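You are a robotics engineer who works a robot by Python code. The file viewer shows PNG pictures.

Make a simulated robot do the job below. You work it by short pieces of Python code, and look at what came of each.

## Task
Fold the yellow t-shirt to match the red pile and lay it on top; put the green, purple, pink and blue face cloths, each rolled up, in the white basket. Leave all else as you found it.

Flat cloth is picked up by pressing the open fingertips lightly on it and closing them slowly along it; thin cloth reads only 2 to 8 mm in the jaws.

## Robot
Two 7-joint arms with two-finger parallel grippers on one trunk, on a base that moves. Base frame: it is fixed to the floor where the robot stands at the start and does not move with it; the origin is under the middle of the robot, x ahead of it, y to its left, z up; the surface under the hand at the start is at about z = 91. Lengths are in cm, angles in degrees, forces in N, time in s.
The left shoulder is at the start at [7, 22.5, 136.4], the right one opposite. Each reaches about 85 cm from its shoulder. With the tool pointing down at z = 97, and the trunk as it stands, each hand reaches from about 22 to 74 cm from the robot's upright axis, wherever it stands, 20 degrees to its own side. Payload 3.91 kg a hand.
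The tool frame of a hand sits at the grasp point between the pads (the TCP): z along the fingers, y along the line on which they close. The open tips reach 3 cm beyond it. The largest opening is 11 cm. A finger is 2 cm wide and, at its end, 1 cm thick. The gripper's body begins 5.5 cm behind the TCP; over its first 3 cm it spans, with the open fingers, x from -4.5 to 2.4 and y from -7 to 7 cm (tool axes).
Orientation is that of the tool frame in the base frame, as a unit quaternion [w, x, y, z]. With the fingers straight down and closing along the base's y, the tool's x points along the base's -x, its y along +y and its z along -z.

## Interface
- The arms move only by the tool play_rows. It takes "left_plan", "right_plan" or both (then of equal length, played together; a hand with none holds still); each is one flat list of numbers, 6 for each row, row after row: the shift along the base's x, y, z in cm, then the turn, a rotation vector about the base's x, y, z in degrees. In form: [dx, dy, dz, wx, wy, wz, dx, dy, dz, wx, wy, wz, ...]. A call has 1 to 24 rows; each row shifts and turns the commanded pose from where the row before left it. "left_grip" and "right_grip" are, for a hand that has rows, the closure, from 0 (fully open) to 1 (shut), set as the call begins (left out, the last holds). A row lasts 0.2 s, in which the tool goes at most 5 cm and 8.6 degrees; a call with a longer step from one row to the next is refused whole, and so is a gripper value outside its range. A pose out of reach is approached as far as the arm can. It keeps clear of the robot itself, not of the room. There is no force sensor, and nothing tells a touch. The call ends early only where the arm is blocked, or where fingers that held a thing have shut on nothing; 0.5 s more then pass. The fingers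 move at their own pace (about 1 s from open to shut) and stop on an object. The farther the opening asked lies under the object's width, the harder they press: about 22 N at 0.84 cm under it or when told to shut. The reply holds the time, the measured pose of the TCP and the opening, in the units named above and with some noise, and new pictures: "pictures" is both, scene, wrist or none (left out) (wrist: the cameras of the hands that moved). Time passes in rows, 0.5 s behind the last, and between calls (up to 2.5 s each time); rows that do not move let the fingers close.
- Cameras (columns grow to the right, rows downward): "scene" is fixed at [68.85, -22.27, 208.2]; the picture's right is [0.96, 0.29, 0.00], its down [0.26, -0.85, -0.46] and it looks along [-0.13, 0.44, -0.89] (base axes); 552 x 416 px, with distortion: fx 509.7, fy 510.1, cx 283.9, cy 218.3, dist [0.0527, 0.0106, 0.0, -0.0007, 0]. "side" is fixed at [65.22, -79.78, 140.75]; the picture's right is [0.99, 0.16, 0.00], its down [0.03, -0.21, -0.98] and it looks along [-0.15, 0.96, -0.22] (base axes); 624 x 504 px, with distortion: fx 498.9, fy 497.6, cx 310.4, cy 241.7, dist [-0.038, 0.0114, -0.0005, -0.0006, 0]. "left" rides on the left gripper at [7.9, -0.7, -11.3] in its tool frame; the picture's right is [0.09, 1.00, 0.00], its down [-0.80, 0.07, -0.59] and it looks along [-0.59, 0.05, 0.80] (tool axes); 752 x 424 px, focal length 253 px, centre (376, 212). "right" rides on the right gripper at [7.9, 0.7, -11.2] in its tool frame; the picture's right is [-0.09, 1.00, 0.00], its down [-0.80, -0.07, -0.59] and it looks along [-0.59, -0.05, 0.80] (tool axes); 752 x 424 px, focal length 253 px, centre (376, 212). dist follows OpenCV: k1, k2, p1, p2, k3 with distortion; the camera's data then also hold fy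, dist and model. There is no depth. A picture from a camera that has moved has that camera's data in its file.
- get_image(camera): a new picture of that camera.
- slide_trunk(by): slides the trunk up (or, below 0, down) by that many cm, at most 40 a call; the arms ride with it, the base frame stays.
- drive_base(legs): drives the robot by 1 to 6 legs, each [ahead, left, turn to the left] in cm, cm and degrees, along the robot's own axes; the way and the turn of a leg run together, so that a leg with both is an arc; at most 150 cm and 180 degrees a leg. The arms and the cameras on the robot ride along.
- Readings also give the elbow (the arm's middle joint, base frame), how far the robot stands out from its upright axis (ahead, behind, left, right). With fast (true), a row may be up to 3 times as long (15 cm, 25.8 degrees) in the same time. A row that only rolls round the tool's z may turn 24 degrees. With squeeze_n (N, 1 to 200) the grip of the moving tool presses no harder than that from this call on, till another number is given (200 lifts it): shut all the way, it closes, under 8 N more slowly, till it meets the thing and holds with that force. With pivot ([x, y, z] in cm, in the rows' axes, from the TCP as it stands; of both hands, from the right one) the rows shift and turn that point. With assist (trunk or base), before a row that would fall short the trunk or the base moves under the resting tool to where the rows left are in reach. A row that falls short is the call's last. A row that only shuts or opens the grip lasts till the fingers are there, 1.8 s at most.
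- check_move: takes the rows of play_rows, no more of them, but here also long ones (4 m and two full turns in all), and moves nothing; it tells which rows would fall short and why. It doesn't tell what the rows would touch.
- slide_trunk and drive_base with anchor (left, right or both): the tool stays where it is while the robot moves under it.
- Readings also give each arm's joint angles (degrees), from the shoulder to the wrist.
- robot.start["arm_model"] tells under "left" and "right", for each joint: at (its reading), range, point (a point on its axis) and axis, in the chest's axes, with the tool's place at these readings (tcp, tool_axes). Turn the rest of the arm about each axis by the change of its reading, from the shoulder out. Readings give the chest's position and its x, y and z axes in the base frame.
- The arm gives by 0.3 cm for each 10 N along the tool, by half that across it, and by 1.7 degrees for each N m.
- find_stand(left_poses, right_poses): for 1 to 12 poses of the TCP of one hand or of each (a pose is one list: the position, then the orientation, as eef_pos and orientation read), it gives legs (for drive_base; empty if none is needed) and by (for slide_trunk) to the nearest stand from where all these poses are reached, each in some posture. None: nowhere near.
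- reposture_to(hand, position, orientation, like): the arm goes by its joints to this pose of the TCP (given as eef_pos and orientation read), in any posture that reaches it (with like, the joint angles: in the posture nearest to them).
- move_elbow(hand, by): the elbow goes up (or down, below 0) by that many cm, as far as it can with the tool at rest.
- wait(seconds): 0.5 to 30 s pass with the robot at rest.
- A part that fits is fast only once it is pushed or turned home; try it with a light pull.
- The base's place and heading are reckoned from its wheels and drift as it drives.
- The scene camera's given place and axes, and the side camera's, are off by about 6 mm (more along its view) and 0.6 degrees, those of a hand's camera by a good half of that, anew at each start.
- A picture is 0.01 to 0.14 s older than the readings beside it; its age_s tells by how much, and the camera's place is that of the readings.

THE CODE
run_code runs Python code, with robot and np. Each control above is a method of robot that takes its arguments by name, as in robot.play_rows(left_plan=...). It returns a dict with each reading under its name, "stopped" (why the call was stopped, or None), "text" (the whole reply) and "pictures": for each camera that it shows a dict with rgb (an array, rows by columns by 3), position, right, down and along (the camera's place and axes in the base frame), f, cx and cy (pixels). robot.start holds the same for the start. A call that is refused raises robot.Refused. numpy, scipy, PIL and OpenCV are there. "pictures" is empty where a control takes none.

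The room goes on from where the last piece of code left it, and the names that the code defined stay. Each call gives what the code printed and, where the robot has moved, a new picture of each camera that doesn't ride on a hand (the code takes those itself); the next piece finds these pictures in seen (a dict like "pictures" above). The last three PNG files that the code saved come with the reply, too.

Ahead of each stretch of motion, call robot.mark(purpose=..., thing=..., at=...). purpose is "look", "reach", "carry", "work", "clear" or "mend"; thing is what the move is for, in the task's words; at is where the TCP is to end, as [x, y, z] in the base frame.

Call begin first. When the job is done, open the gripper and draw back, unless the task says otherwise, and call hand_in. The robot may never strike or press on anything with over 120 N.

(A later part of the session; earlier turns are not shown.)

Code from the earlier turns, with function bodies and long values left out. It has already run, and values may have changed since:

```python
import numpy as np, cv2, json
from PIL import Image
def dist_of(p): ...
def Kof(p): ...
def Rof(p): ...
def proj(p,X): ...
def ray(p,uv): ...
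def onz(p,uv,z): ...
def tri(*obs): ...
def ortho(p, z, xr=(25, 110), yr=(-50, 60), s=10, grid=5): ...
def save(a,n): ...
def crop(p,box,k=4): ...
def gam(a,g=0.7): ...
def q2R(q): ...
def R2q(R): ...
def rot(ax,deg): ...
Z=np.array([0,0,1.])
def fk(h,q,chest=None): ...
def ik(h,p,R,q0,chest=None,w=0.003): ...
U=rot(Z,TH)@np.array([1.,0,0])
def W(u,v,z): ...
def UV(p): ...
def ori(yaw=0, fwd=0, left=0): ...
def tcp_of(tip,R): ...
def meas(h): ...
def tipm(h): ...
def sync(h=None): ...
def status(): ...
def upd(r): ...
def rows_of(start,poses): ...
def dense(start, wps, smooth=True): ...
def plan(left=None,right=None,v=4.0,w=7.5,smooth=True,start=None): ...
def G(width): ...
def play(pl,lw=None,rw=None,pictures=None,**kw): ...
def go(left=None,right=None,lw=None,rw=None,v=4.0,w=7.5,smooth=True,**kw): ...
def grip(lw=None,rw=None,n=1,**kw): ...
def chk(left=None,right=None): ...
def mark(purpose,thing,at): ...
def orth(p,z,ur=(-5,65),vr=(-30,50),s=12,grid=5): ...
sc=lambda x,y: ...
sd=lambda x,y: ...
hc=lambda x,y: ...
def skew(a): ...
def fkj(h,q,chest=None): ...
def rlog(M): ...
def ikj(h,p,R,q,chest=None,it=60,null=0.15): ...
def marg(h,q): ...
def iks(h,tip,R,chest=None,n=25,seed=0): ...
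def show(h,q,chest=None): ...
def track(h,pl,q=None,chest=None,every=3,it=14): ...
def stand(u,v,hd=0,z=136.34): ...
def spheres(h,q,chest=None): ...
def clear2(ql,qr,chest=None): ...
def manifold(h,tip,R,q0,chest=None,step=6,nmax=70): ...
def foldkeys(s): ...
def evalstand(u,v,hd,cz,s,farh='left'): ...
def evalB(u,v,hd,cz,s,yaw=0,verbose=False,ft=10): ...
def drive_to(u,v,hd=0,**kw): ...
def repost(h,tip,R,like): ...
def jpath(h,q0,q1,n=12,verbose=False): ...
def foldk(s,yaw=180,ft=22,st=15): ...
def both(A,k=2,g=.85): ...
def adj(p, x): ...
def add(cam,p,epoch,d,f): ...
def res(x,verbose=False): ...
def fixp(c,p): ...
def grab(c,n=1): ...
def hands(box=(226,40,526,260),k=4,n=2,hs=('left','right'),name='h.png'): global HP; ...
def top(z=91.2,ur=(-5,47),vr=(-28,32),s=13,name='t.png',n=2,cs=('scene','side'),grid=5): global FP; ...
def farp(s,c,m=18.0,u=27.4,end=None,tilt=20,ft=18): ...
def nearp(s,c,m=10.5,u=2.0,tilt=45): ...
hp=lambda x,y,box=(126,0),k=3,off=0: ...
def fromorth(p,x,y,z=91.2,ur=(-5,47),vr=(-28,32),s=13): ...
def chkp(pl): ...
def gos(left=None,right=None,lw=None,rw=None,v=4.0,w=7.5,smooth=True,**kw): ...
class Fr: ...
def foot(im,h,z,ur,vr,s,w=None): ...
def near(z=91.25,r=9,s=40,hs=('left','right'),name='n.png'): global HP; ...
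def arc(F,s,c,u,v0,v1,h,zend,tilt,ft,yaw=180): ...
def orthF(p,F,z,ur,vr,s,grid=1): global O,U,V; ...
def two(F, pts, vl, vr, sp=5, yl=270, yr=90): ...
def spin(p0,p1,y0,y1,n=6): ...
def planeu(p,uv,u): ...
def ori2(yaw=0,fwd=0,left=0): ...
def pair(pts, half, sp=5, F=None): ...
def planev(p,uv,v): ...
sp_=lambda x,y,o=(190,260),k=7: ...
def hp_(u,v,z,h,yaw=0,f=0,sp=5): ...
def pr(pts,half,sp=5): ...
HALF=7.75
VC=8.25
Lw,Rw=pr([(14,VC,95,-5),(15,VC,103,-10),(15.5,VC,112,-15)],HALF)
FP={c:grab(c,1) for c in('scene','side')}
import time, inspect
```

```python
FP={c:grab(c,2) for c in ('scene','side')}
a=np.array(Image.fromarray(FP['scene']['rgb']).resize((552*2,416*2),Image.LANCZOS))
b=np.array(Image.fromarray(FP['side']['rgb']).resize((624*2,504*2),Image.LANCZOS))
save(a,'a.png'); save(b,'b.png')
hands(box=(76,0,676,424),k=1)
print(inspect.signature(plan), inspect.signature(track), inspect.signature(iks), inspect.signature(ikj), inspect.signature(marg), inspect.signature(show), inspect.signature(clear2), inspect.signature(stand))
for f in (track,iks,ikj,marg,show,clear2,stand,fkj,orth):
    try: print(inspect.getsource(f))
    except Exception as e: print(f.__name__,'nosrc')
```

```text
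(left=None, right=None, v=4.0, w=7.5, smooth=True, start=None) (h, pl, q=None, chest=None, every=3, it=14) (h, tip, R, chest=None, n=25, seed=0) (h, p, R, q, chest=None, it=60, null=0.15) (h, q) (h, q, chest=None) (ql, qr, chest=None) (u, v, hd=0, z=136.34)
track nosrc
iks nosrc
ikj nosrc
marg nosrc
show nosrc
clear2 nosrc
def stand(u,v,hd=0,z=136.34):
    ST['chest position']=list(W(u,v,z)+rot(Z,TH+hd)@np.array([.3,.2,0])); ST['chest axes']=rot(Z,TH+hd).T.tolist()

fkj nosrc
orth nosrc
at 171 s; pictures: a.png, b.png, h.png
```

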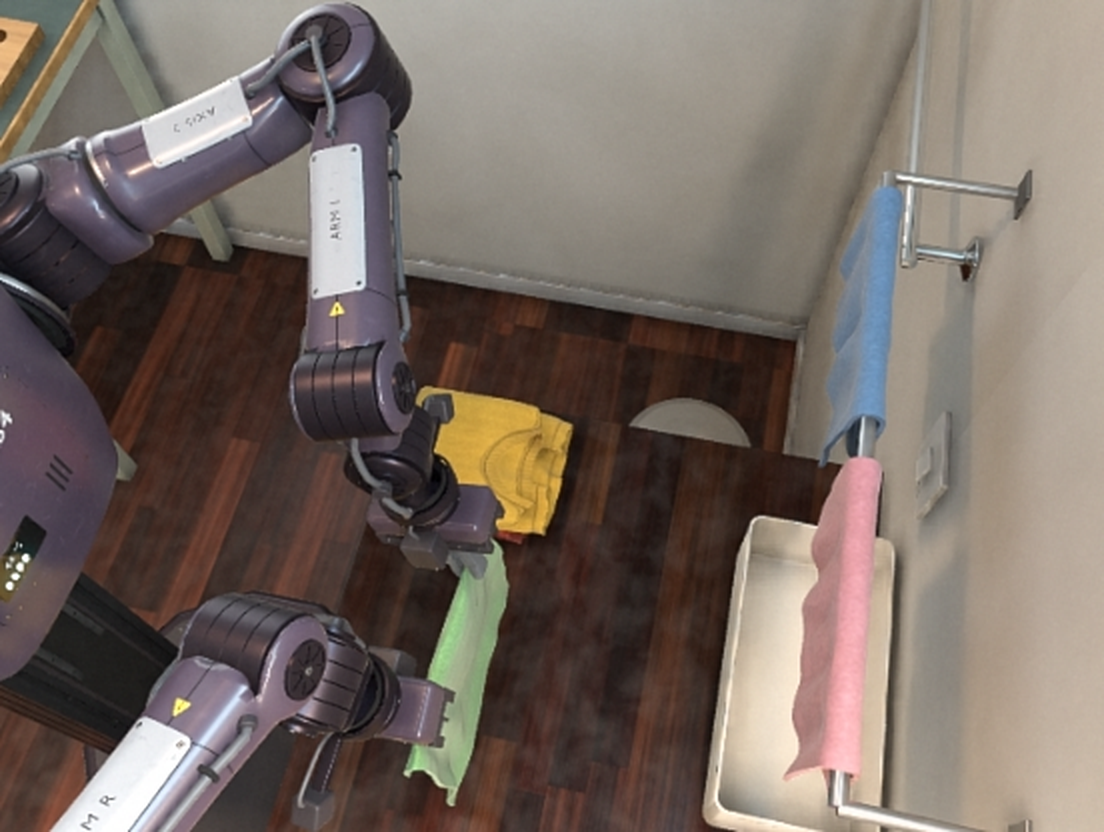

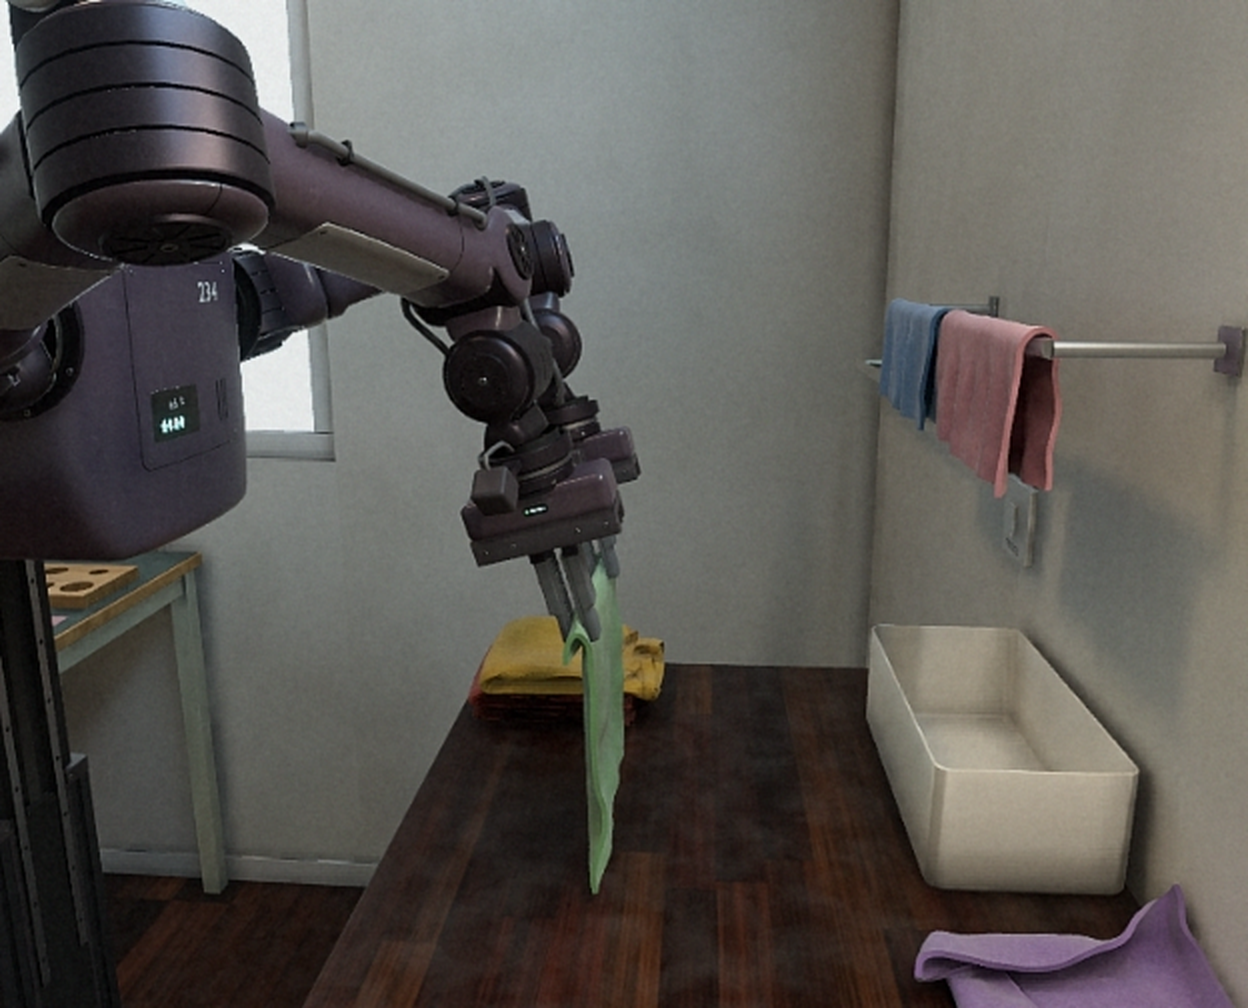

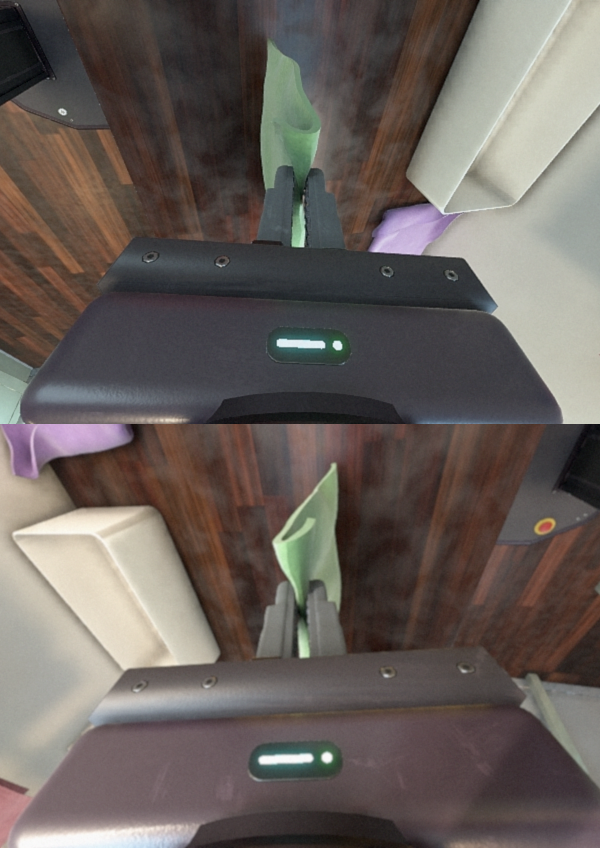

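```python
mark('work','green face cloth',W(31,VC,95))
L,R_=pair([(16.5,VC,109.5,-8),(22,VC,105,-3),(27,VC,100,-8),(30.5,VC,96,-24),(31.5,VC,94.2,-38),(31,VC,93.4,-48)],HALF)
gos(L,R_,v=2.5,w=6)
status()
def sidev(box=(230,330,470,470),k=5,n=3,name='s.png',vs=None):
    global SP
    SP=grab('side',n); a=gam(crop(SP,box,k),.8); save(a,name); return a
sidev()
hands(box=(226,0,526,260),k=3)
```

```text
left tip uvz [31.13 15.96 93.38] w 0.67 err [ 0.14 -0.02 -0.02] 0.1 q [83.8, 26.0, -125.8, 89.3, -16.9, -42.8, 45.6] elb [34.3, 32.3, 132.3]
right tip uvz [31.06  0.58 93.4 ] w 0.59 err [0.05 0.09 0.  ] 0.2 q [85.1, 21.9, -127.4, 88.2, -20.1, -43.5, 51.3] elb [40.6, -33.8, 132.9]
t 174.5 chest [3.47, -4.5, 136.48] base [2.78, -4.41, 4.7]
at 175 s; pictures: scene, side, s.png, h.png
```

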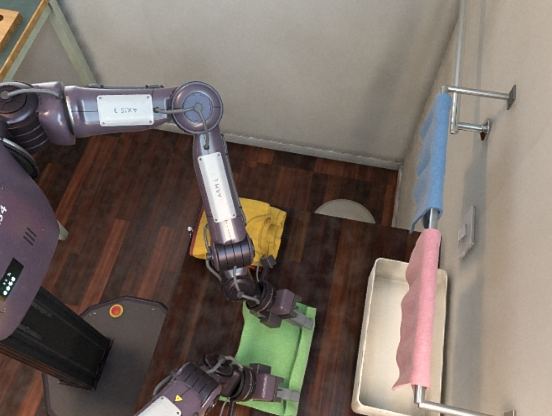

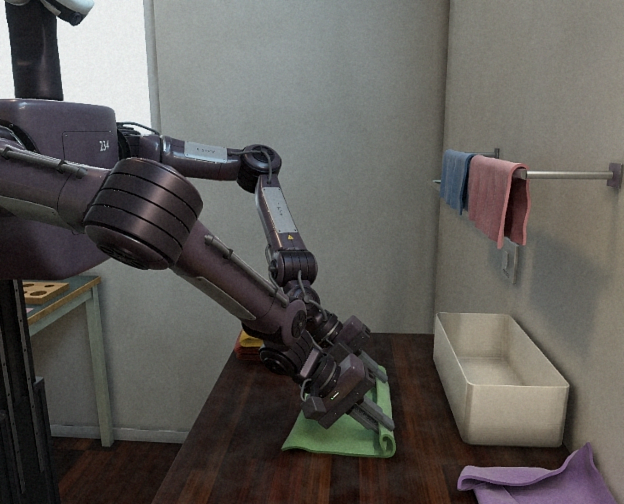

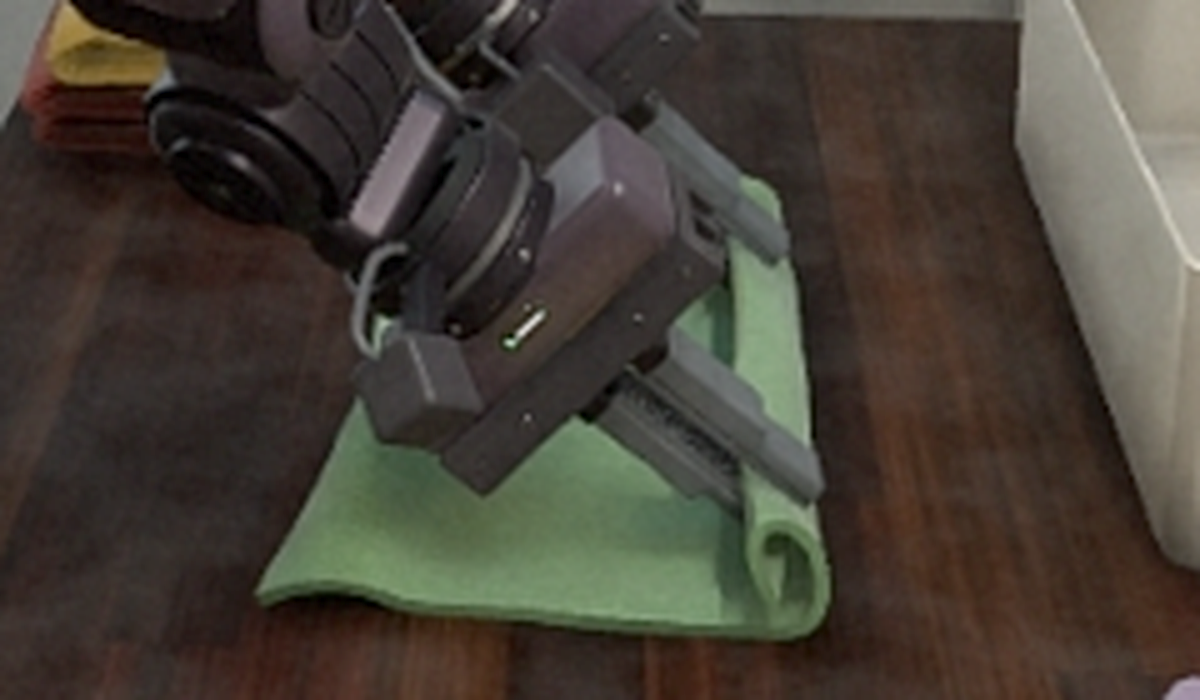

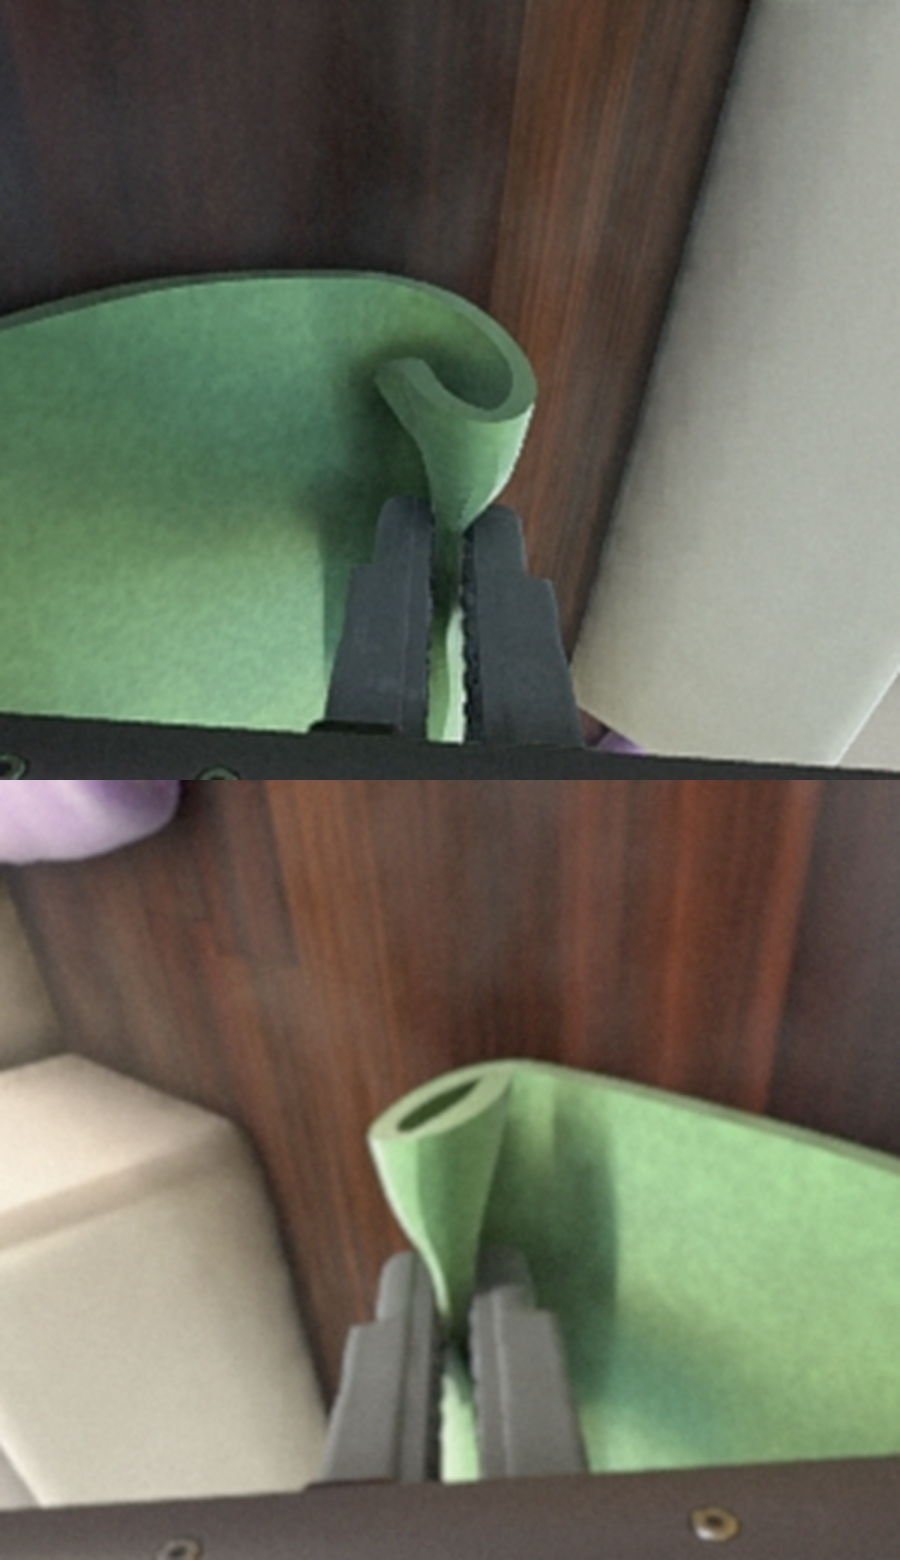

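```python
import cv2
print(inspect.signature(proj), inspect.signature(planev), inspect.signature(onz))
def secv(p,v,ur,zr=(90,99),s=60,g=1):
    us=np.arange(ur[0],ur[1],1/s); zs=np.arange(zr[1],zr[0],-1/s)
    UU,ZZ=np.meshgrid(us,zs)
    P=W(0,v,0)[None,:]+UU.reshape(-1,1)*U[None,:]+ZZ.reshape(-1,1)*Z[None,:]
    px=np.asarray(proj(p,P)).reshape(len(zs),len(us),2).astype(np.float32)
    im=gam(cv2.remap(p['rgb'],px[...,0],px[...,1],cv2.INTER_CUBIC),.8).copy()
    for u in range(int(np.ceil(ur[0])),int(ur[1])+1,g):
        x=int((u-ur[0])*s); cv2.line(im,(x,0),(x,8),(255,255,0),1); cv2.putText(im,str(u),(x-8,22),0,.4,(255,255,0),1)
        for z in range(zr[0],zr[1]+1): cv2.circle(im,(x,int((zr[1]-z)*s)),1,(255,255,0),-1)
    for z in range(zr[0],zr[1]+1): cv2.putText(im,str(z),(0,int((zr[1]-z)*s)+4),0,.4,(255,255,0),1)
    return im
SP=grab('side',6)
print(UV(onz(SP,(230+258/5,330+604/5),91.0)), UV(onz(SP,(230+780/5,330+640/5),91.0)))
save(secv(SP,-3.5,(13,36),s=55),'s.png')
top(91.3,(8,42),(-10,28),18)
```

```text
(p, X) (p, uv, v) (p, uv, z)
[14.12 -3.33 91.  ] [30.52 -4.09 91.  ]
at 175 s; pictures: s.png, t.png
```

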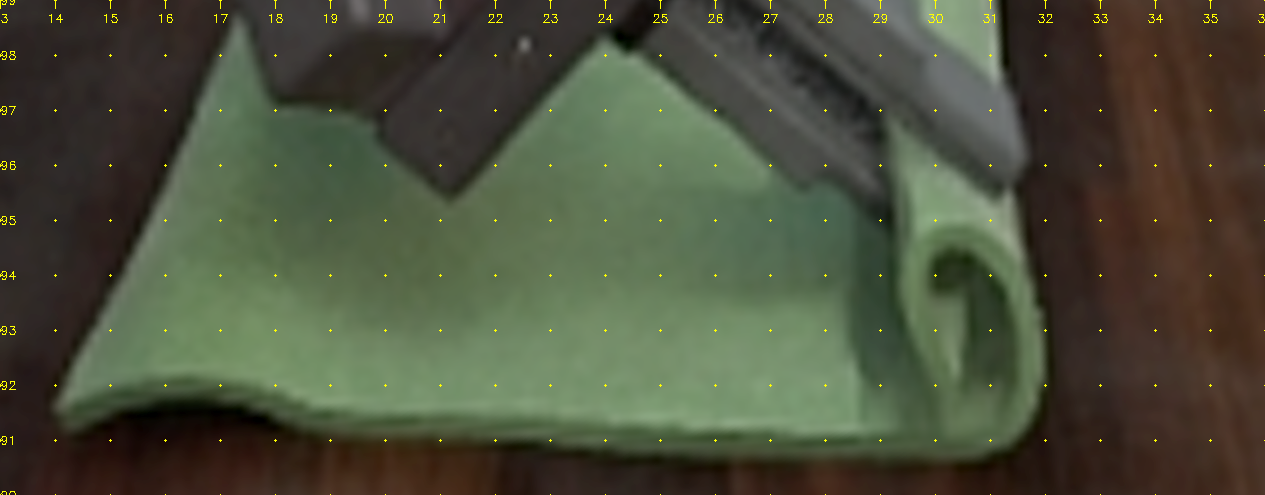

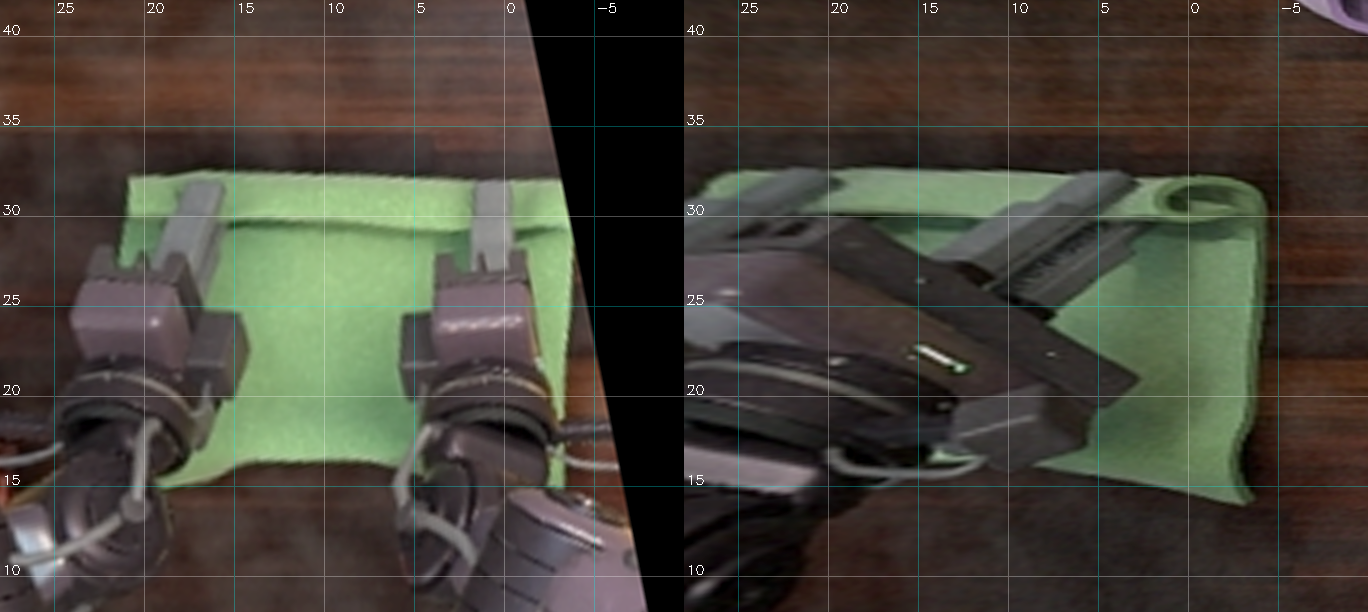

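```python
def fpts(pts,w,vc=None):
    # pts: (u,z,f) of the far finger's inner tip corner -> tip centres
    vc=VC if vc is None else vc
    return [(u-w/2*np.cos(np.radians(f)),vc,z+w/2*np.sin(np.radians(f)),f) for u,z,f in pts]
mark('work','green face cloth',W(26,VC,96))
L,R_=pair([(31.5,VC,92.75,-48)],HALF); gos(L,R_,v=0.6,w=6)
i1=secv(grab('side',3),-3.8,(22,36),(90,97),s=45)
L,R_=pair(fpts([(31.6,93.3,-40),(31.5,93.3,-22)],1.5),HALF); gos(L,R_,1.5,1.5,v=1.0,w=7)
i2=secv(grab('side',3),-3.8,(22,36),(90,97),s=45)
status()
save(np.hstack([i1,i2]),'s.png')
hands(box=(226,0,526,260),k=3)
```

```text
left tip uvz [30.95 15.96 93.  ] w 1.48 err [ 0.14 -0.01 -0.02] 0.3 q [85.3, 21.0, -114.4, 74.1, -46.1, -12.2, 51.8] elb [35.6, 29.8, 133.3]
right tip uvz [30.82  0.57 93.07] w 1.51 err [-0.    0.07  0.04] 0.4 q [83.3, 19.5, -111.0, 73.1, -48.5, -14.8, 51.7] elb [40.9, -32.3, 132.4]
t 177.7 chest [3.54, -4.49, 136.42] base [2.78, -4.42, 4.7]
at 178 s; pictures: scene, side, s.png, h.png
```

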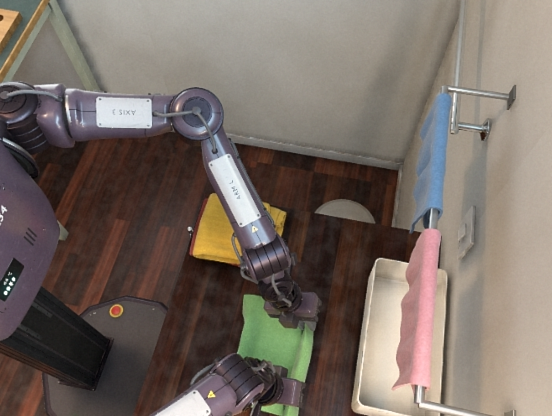

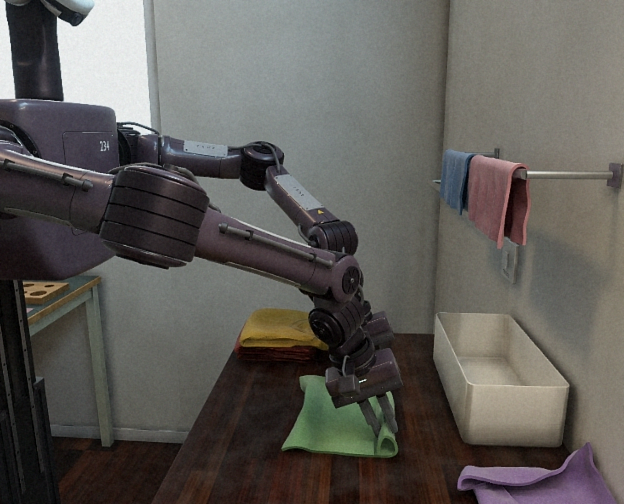

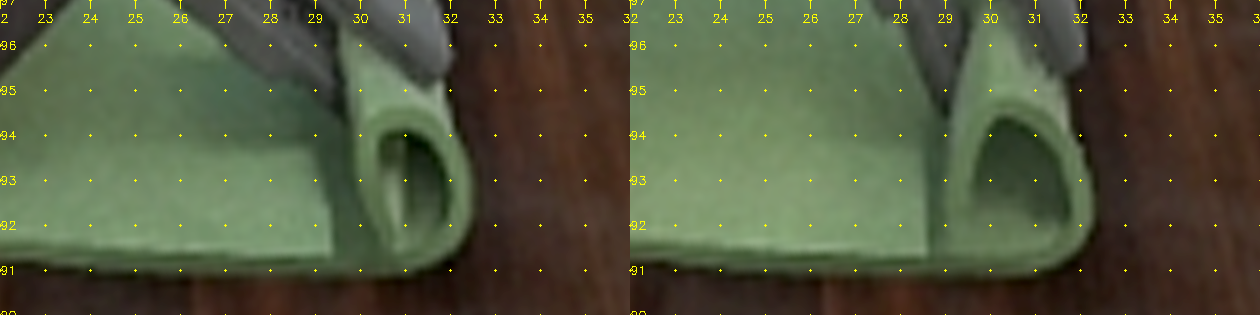

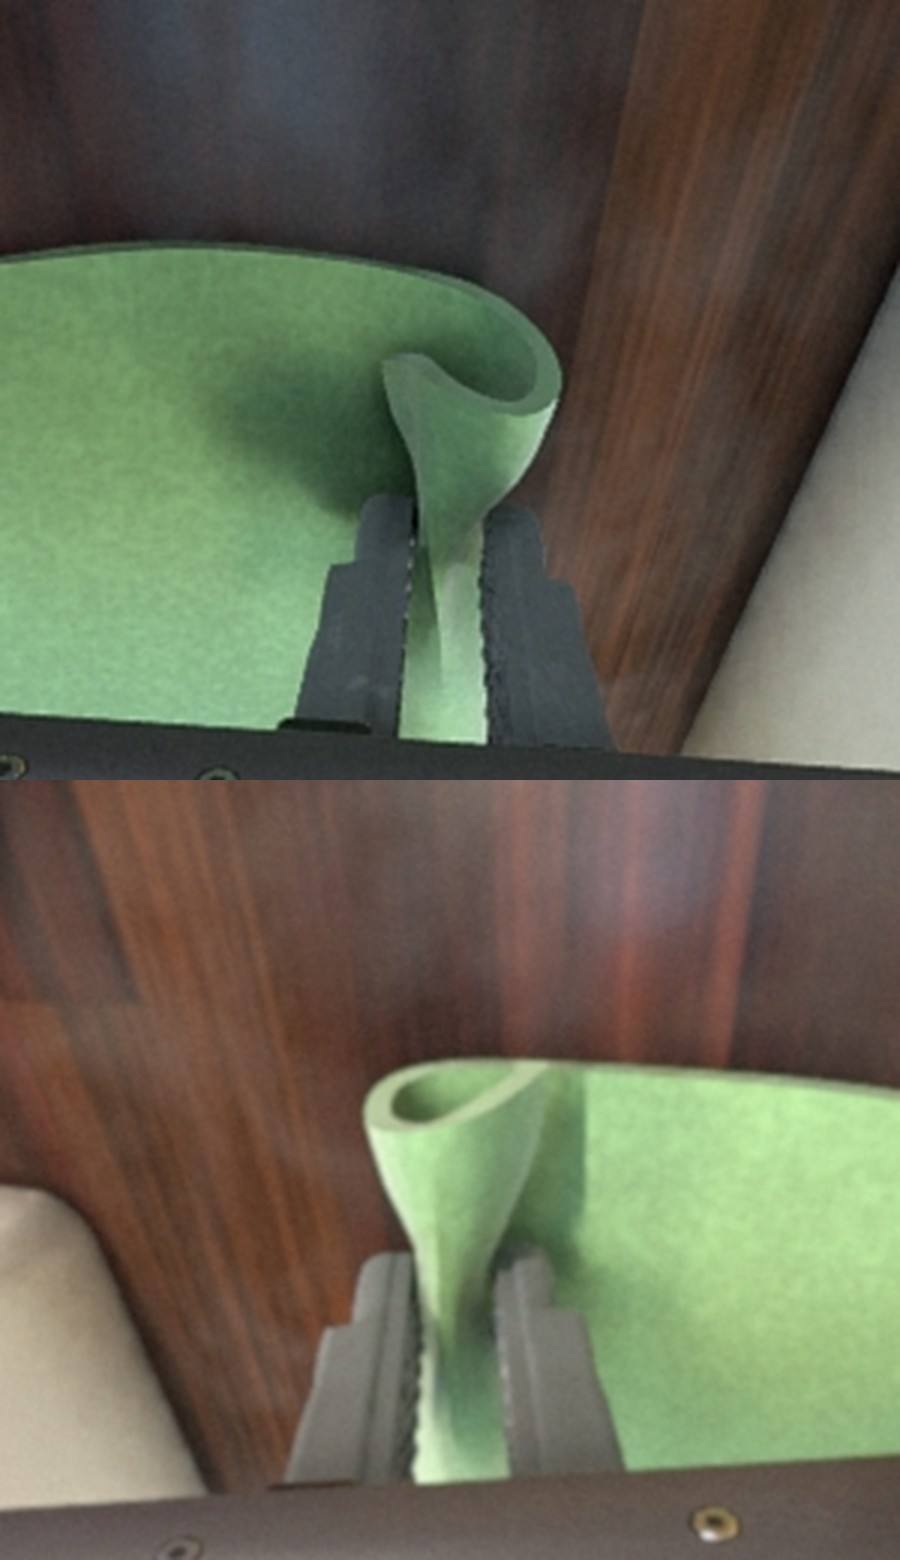

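```python
HP={h:grab(h,3) for h in ('left','right')}
# edge of the flat part gives the v of each end
for h,pts in (('left',[(226+20/3,258/3),(226+180/3,243/3),(226+330/3,250/3)]),('right',[(226+880/3,(1078-780)/3),(226+700/3,(1065-780)/3),(226+580/3,(1060-780)/3)])):
    print(h,[UV(onz(HP[h],p,91.2)).round(2) for p in pts])
save(np.hstack([secv(HP['left'],20.6,(24,36),(89,97),s=50),secv(HP['right'],-3.9,(24,36),(89,97),s=50)]),'s.png')
```

```text
left [array([24.14, 21.06, 91.2 ]), array([26.54, 21.24, 91.2 ]), array([29.04, 21.09, 91.2 ])]
right [array([23.94, -3.35, 91.2 ]), array([26.74, -3.45, 91.2 ]), array([28.83, -3.47, 91.2 ])]
at 178 s; pictures: s.png
```

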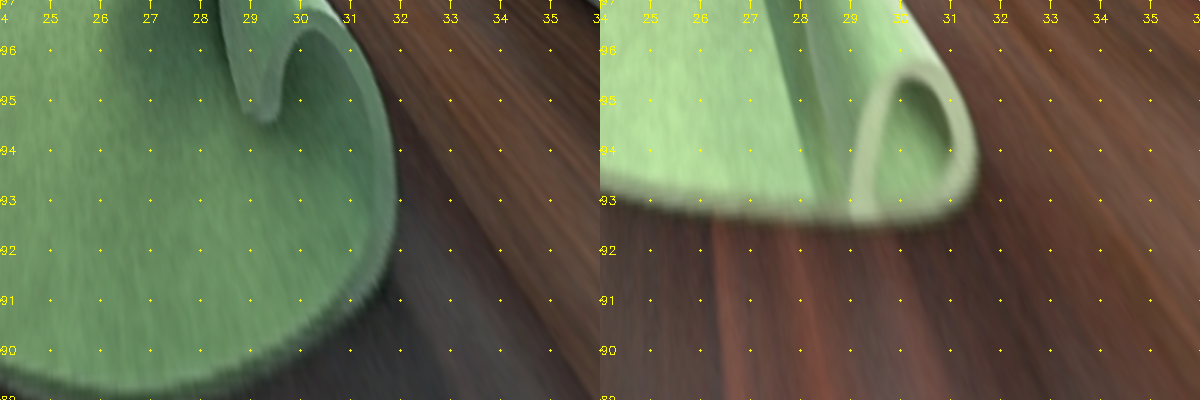

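```python
L,R_=pair(fpts([(30.9,93.15,-17),(30.1,93.05,-12)],1.5),HALF); gos(L,R_,v=0.7,w=5)
i1=secv(grab('side',3),-3.8,(20,34),(90,97),s=45)
L,R_=pair(fpts([(28.6,93.0,-9)],4.0),HALF); gos(L,R_,4.0,4.0,v=0.9,w=5)
i2=secv(grab('side',3),-3.8,(20,34),(90,97),s=45)
status()
save(np.hstack([i1,i2]),'s.png')
hands(box=(226,0,526,260),k=3)
```

```text
left tip uvz [26.82 15.97 92.67] w 3.98 err [ 0.18 -0.   -0.02] 0.4 q [85.1, 19.3, -111.7, 71.0, -56.5, -1.4, 52.6] elb [35.9, 28.9, 133.3]
right tip uvz [26.69  0.55 92.72] w 4.01 err [0.04 0.05 0.03] 0.5 q [83.9, 17.5, -109.6, 70.1, -58.0, -3.2, 53.3] elb [41.1, -31.3, 132.7]
t 180.1 chest [3.52, -4.5, 136.43] base [2.78, -4.41, 4.7]
at 180 s; pictures: scene, side, s.png, h.png
```

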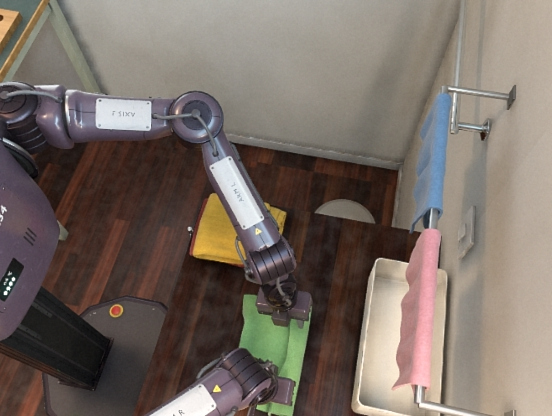

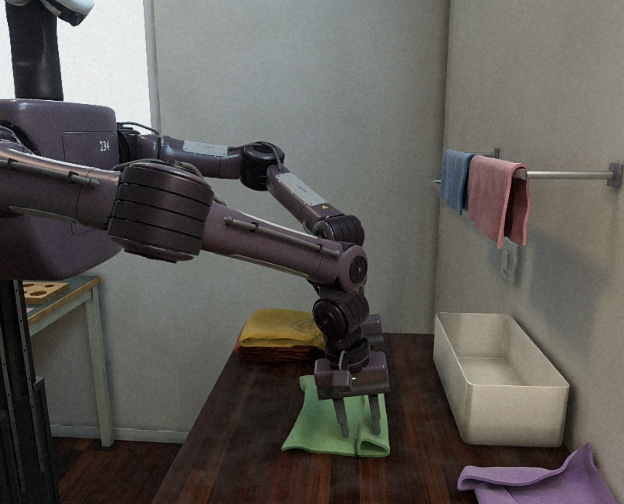

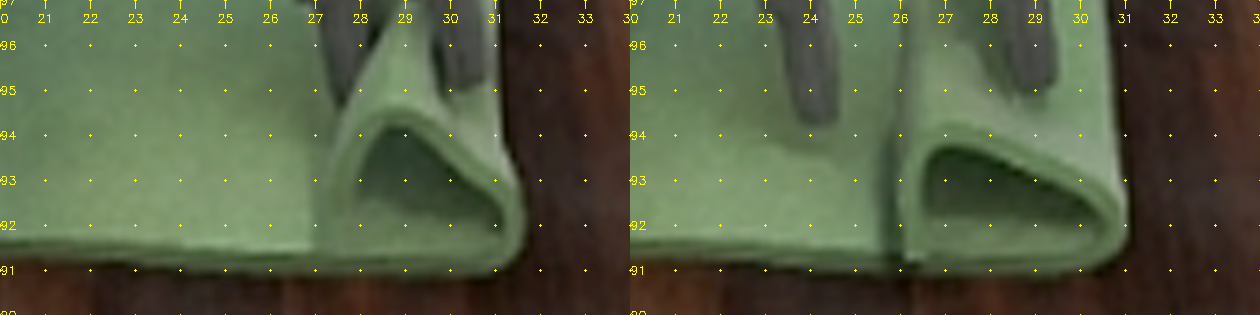

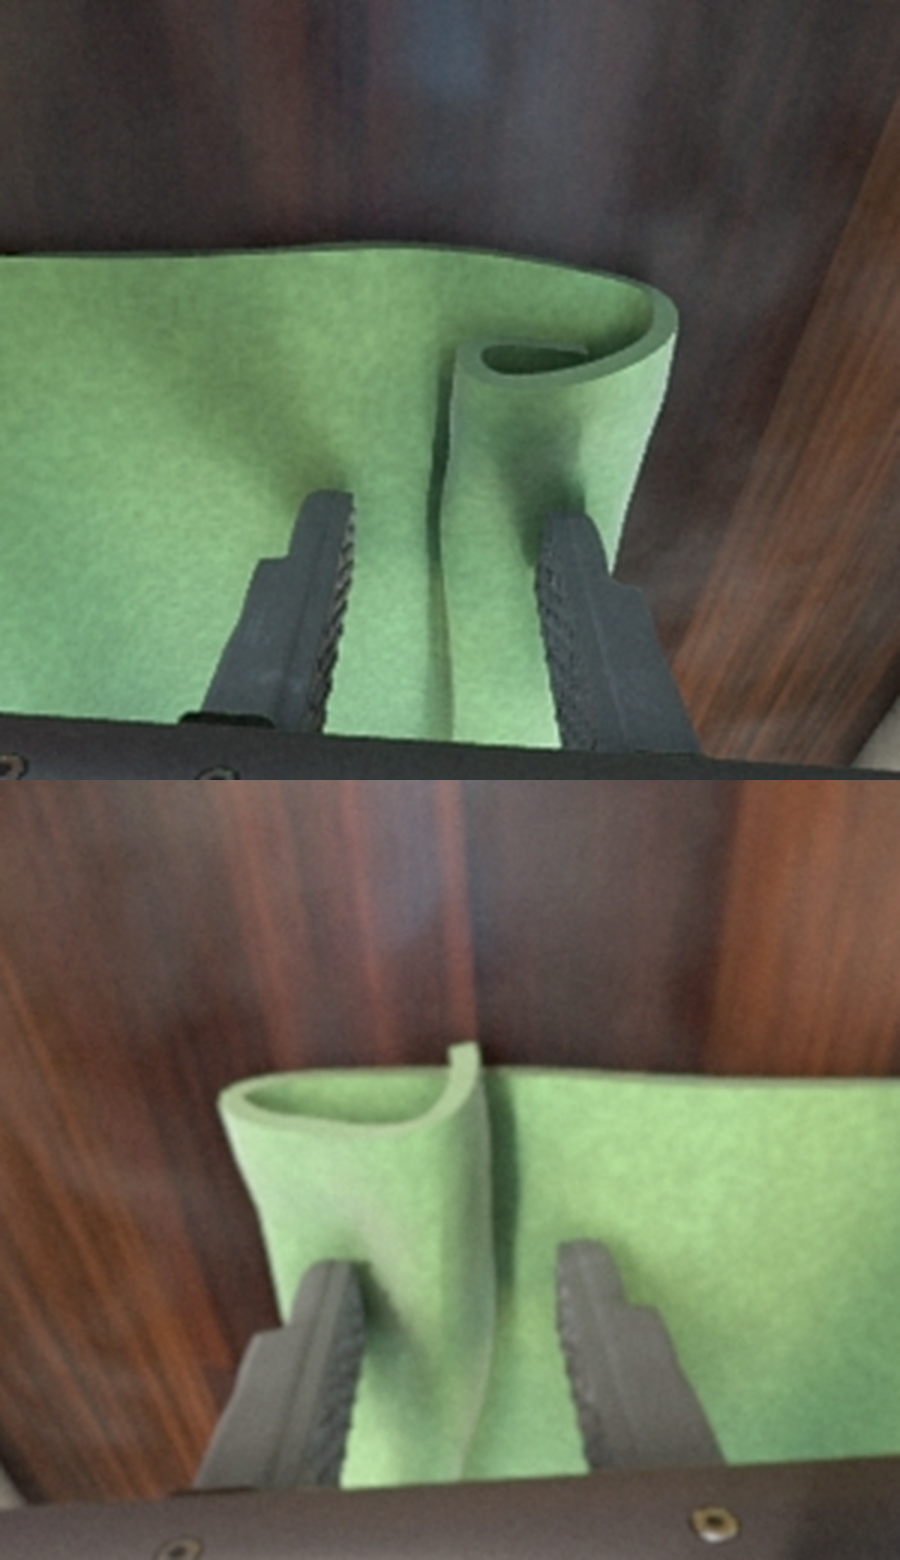

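```python
L,R_=pair(fpts([(27.6,92.8,-7),(26.2,92.7,-6)],4.0),HALF); gos(L,R_,v=0.8,w=5)
i1=secv(grab('side',3),-3.8,(12,34),(90,97),s=50)
status()
save(i1,'s.png')
hands(box=(226,0,526,260),k=3)
```

```text
left tip uvz [24.35 15.99 92.46] w 3.98 err [ 0.13  0.   -0.03] 0.3 q [84.8, 20.6, -111.0, 74.3, -58.8, -1.1, 54.3] elb [35.7, 29.6, 133.2]
right tip uvz [24.26  0.6  92.54] w 4.01 err [0.03 0.11 0.05] 0.3 q [83.6, 18.5, -108.8, 72.9, -60.6, -2.4, 55.0] elb [41.0, -31.8, 132.6]
t 181.3 chest [3.52, -4.49, 136.43] base [2.78, -4.42, 4.7]
at 181 s; pictures: scene, side, s.png, h.png
```

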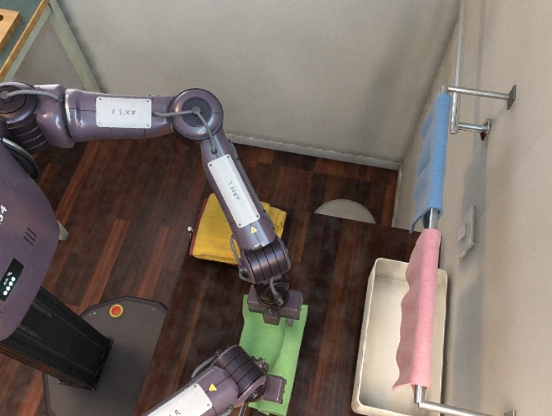

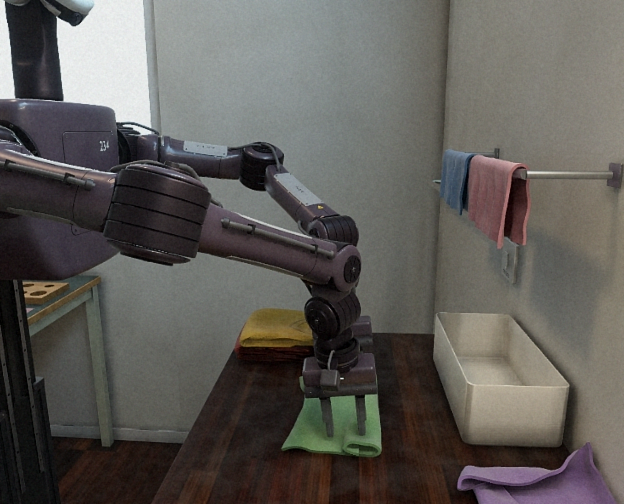

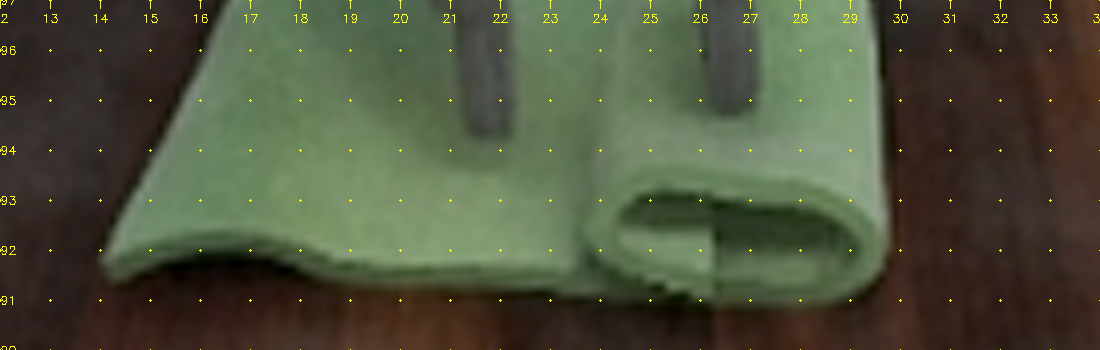

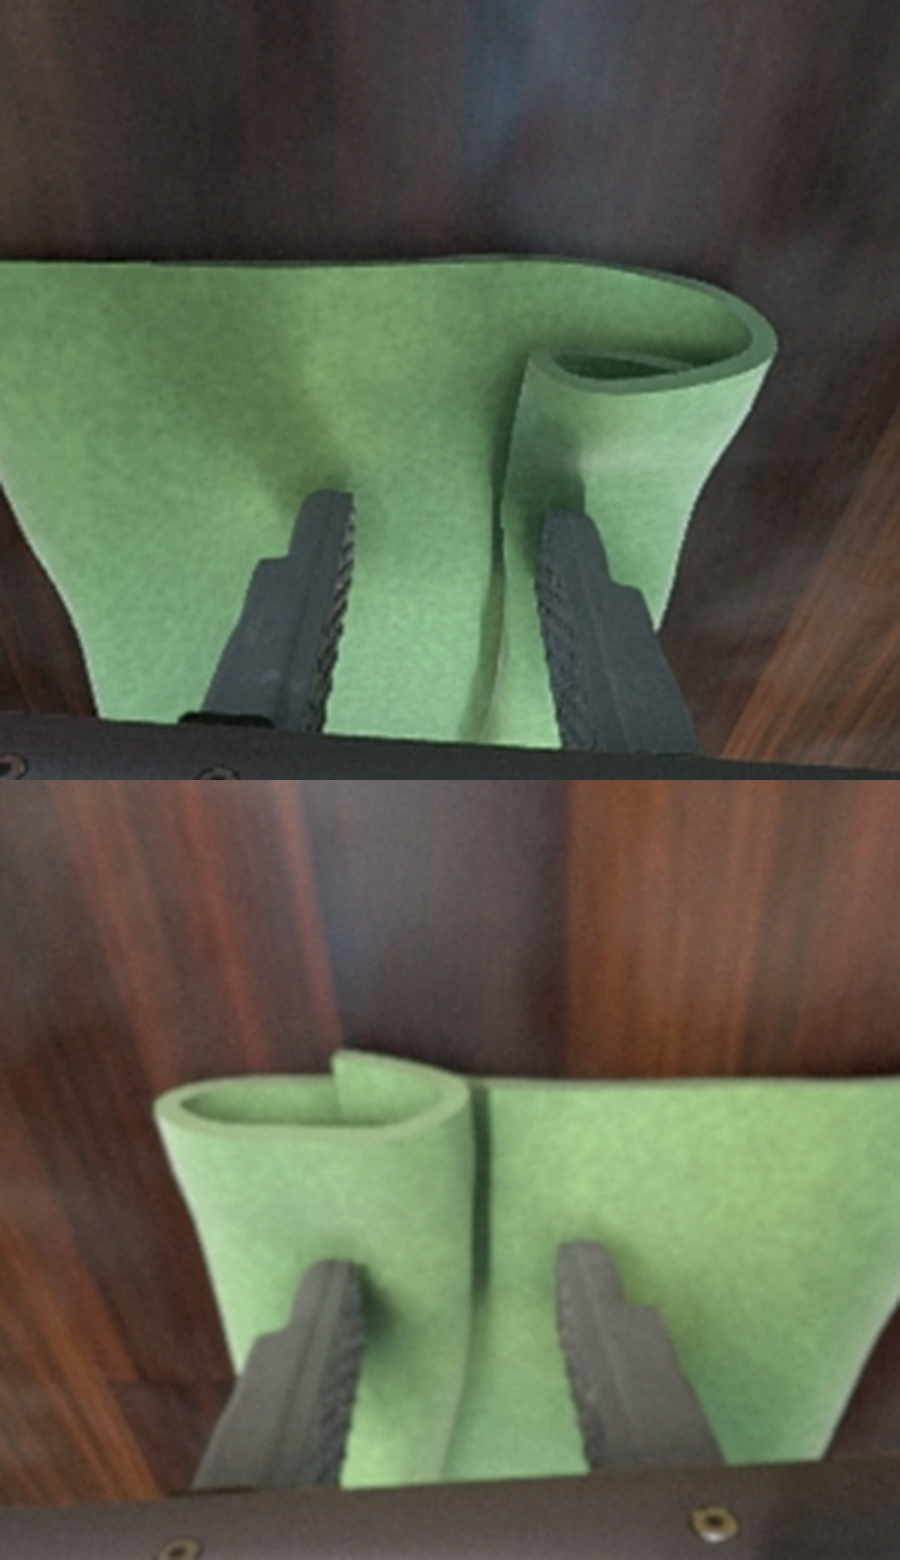

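```python
L,R_=pair([(24.6,VC,94.1,-5)],HALF); gos(L,R_,v=1.5,w=5)
i1=secv(grab('side',3),-3.8,(12,34),(90,97),s=50)
save(i1,'s.png')
top(92.3,(8,42),(-10,28),18)
hands(box=(226,0,526,260),k=3)
```

```text
at 183 s; pictures: scene, side, s.png, t.png, h.png
```

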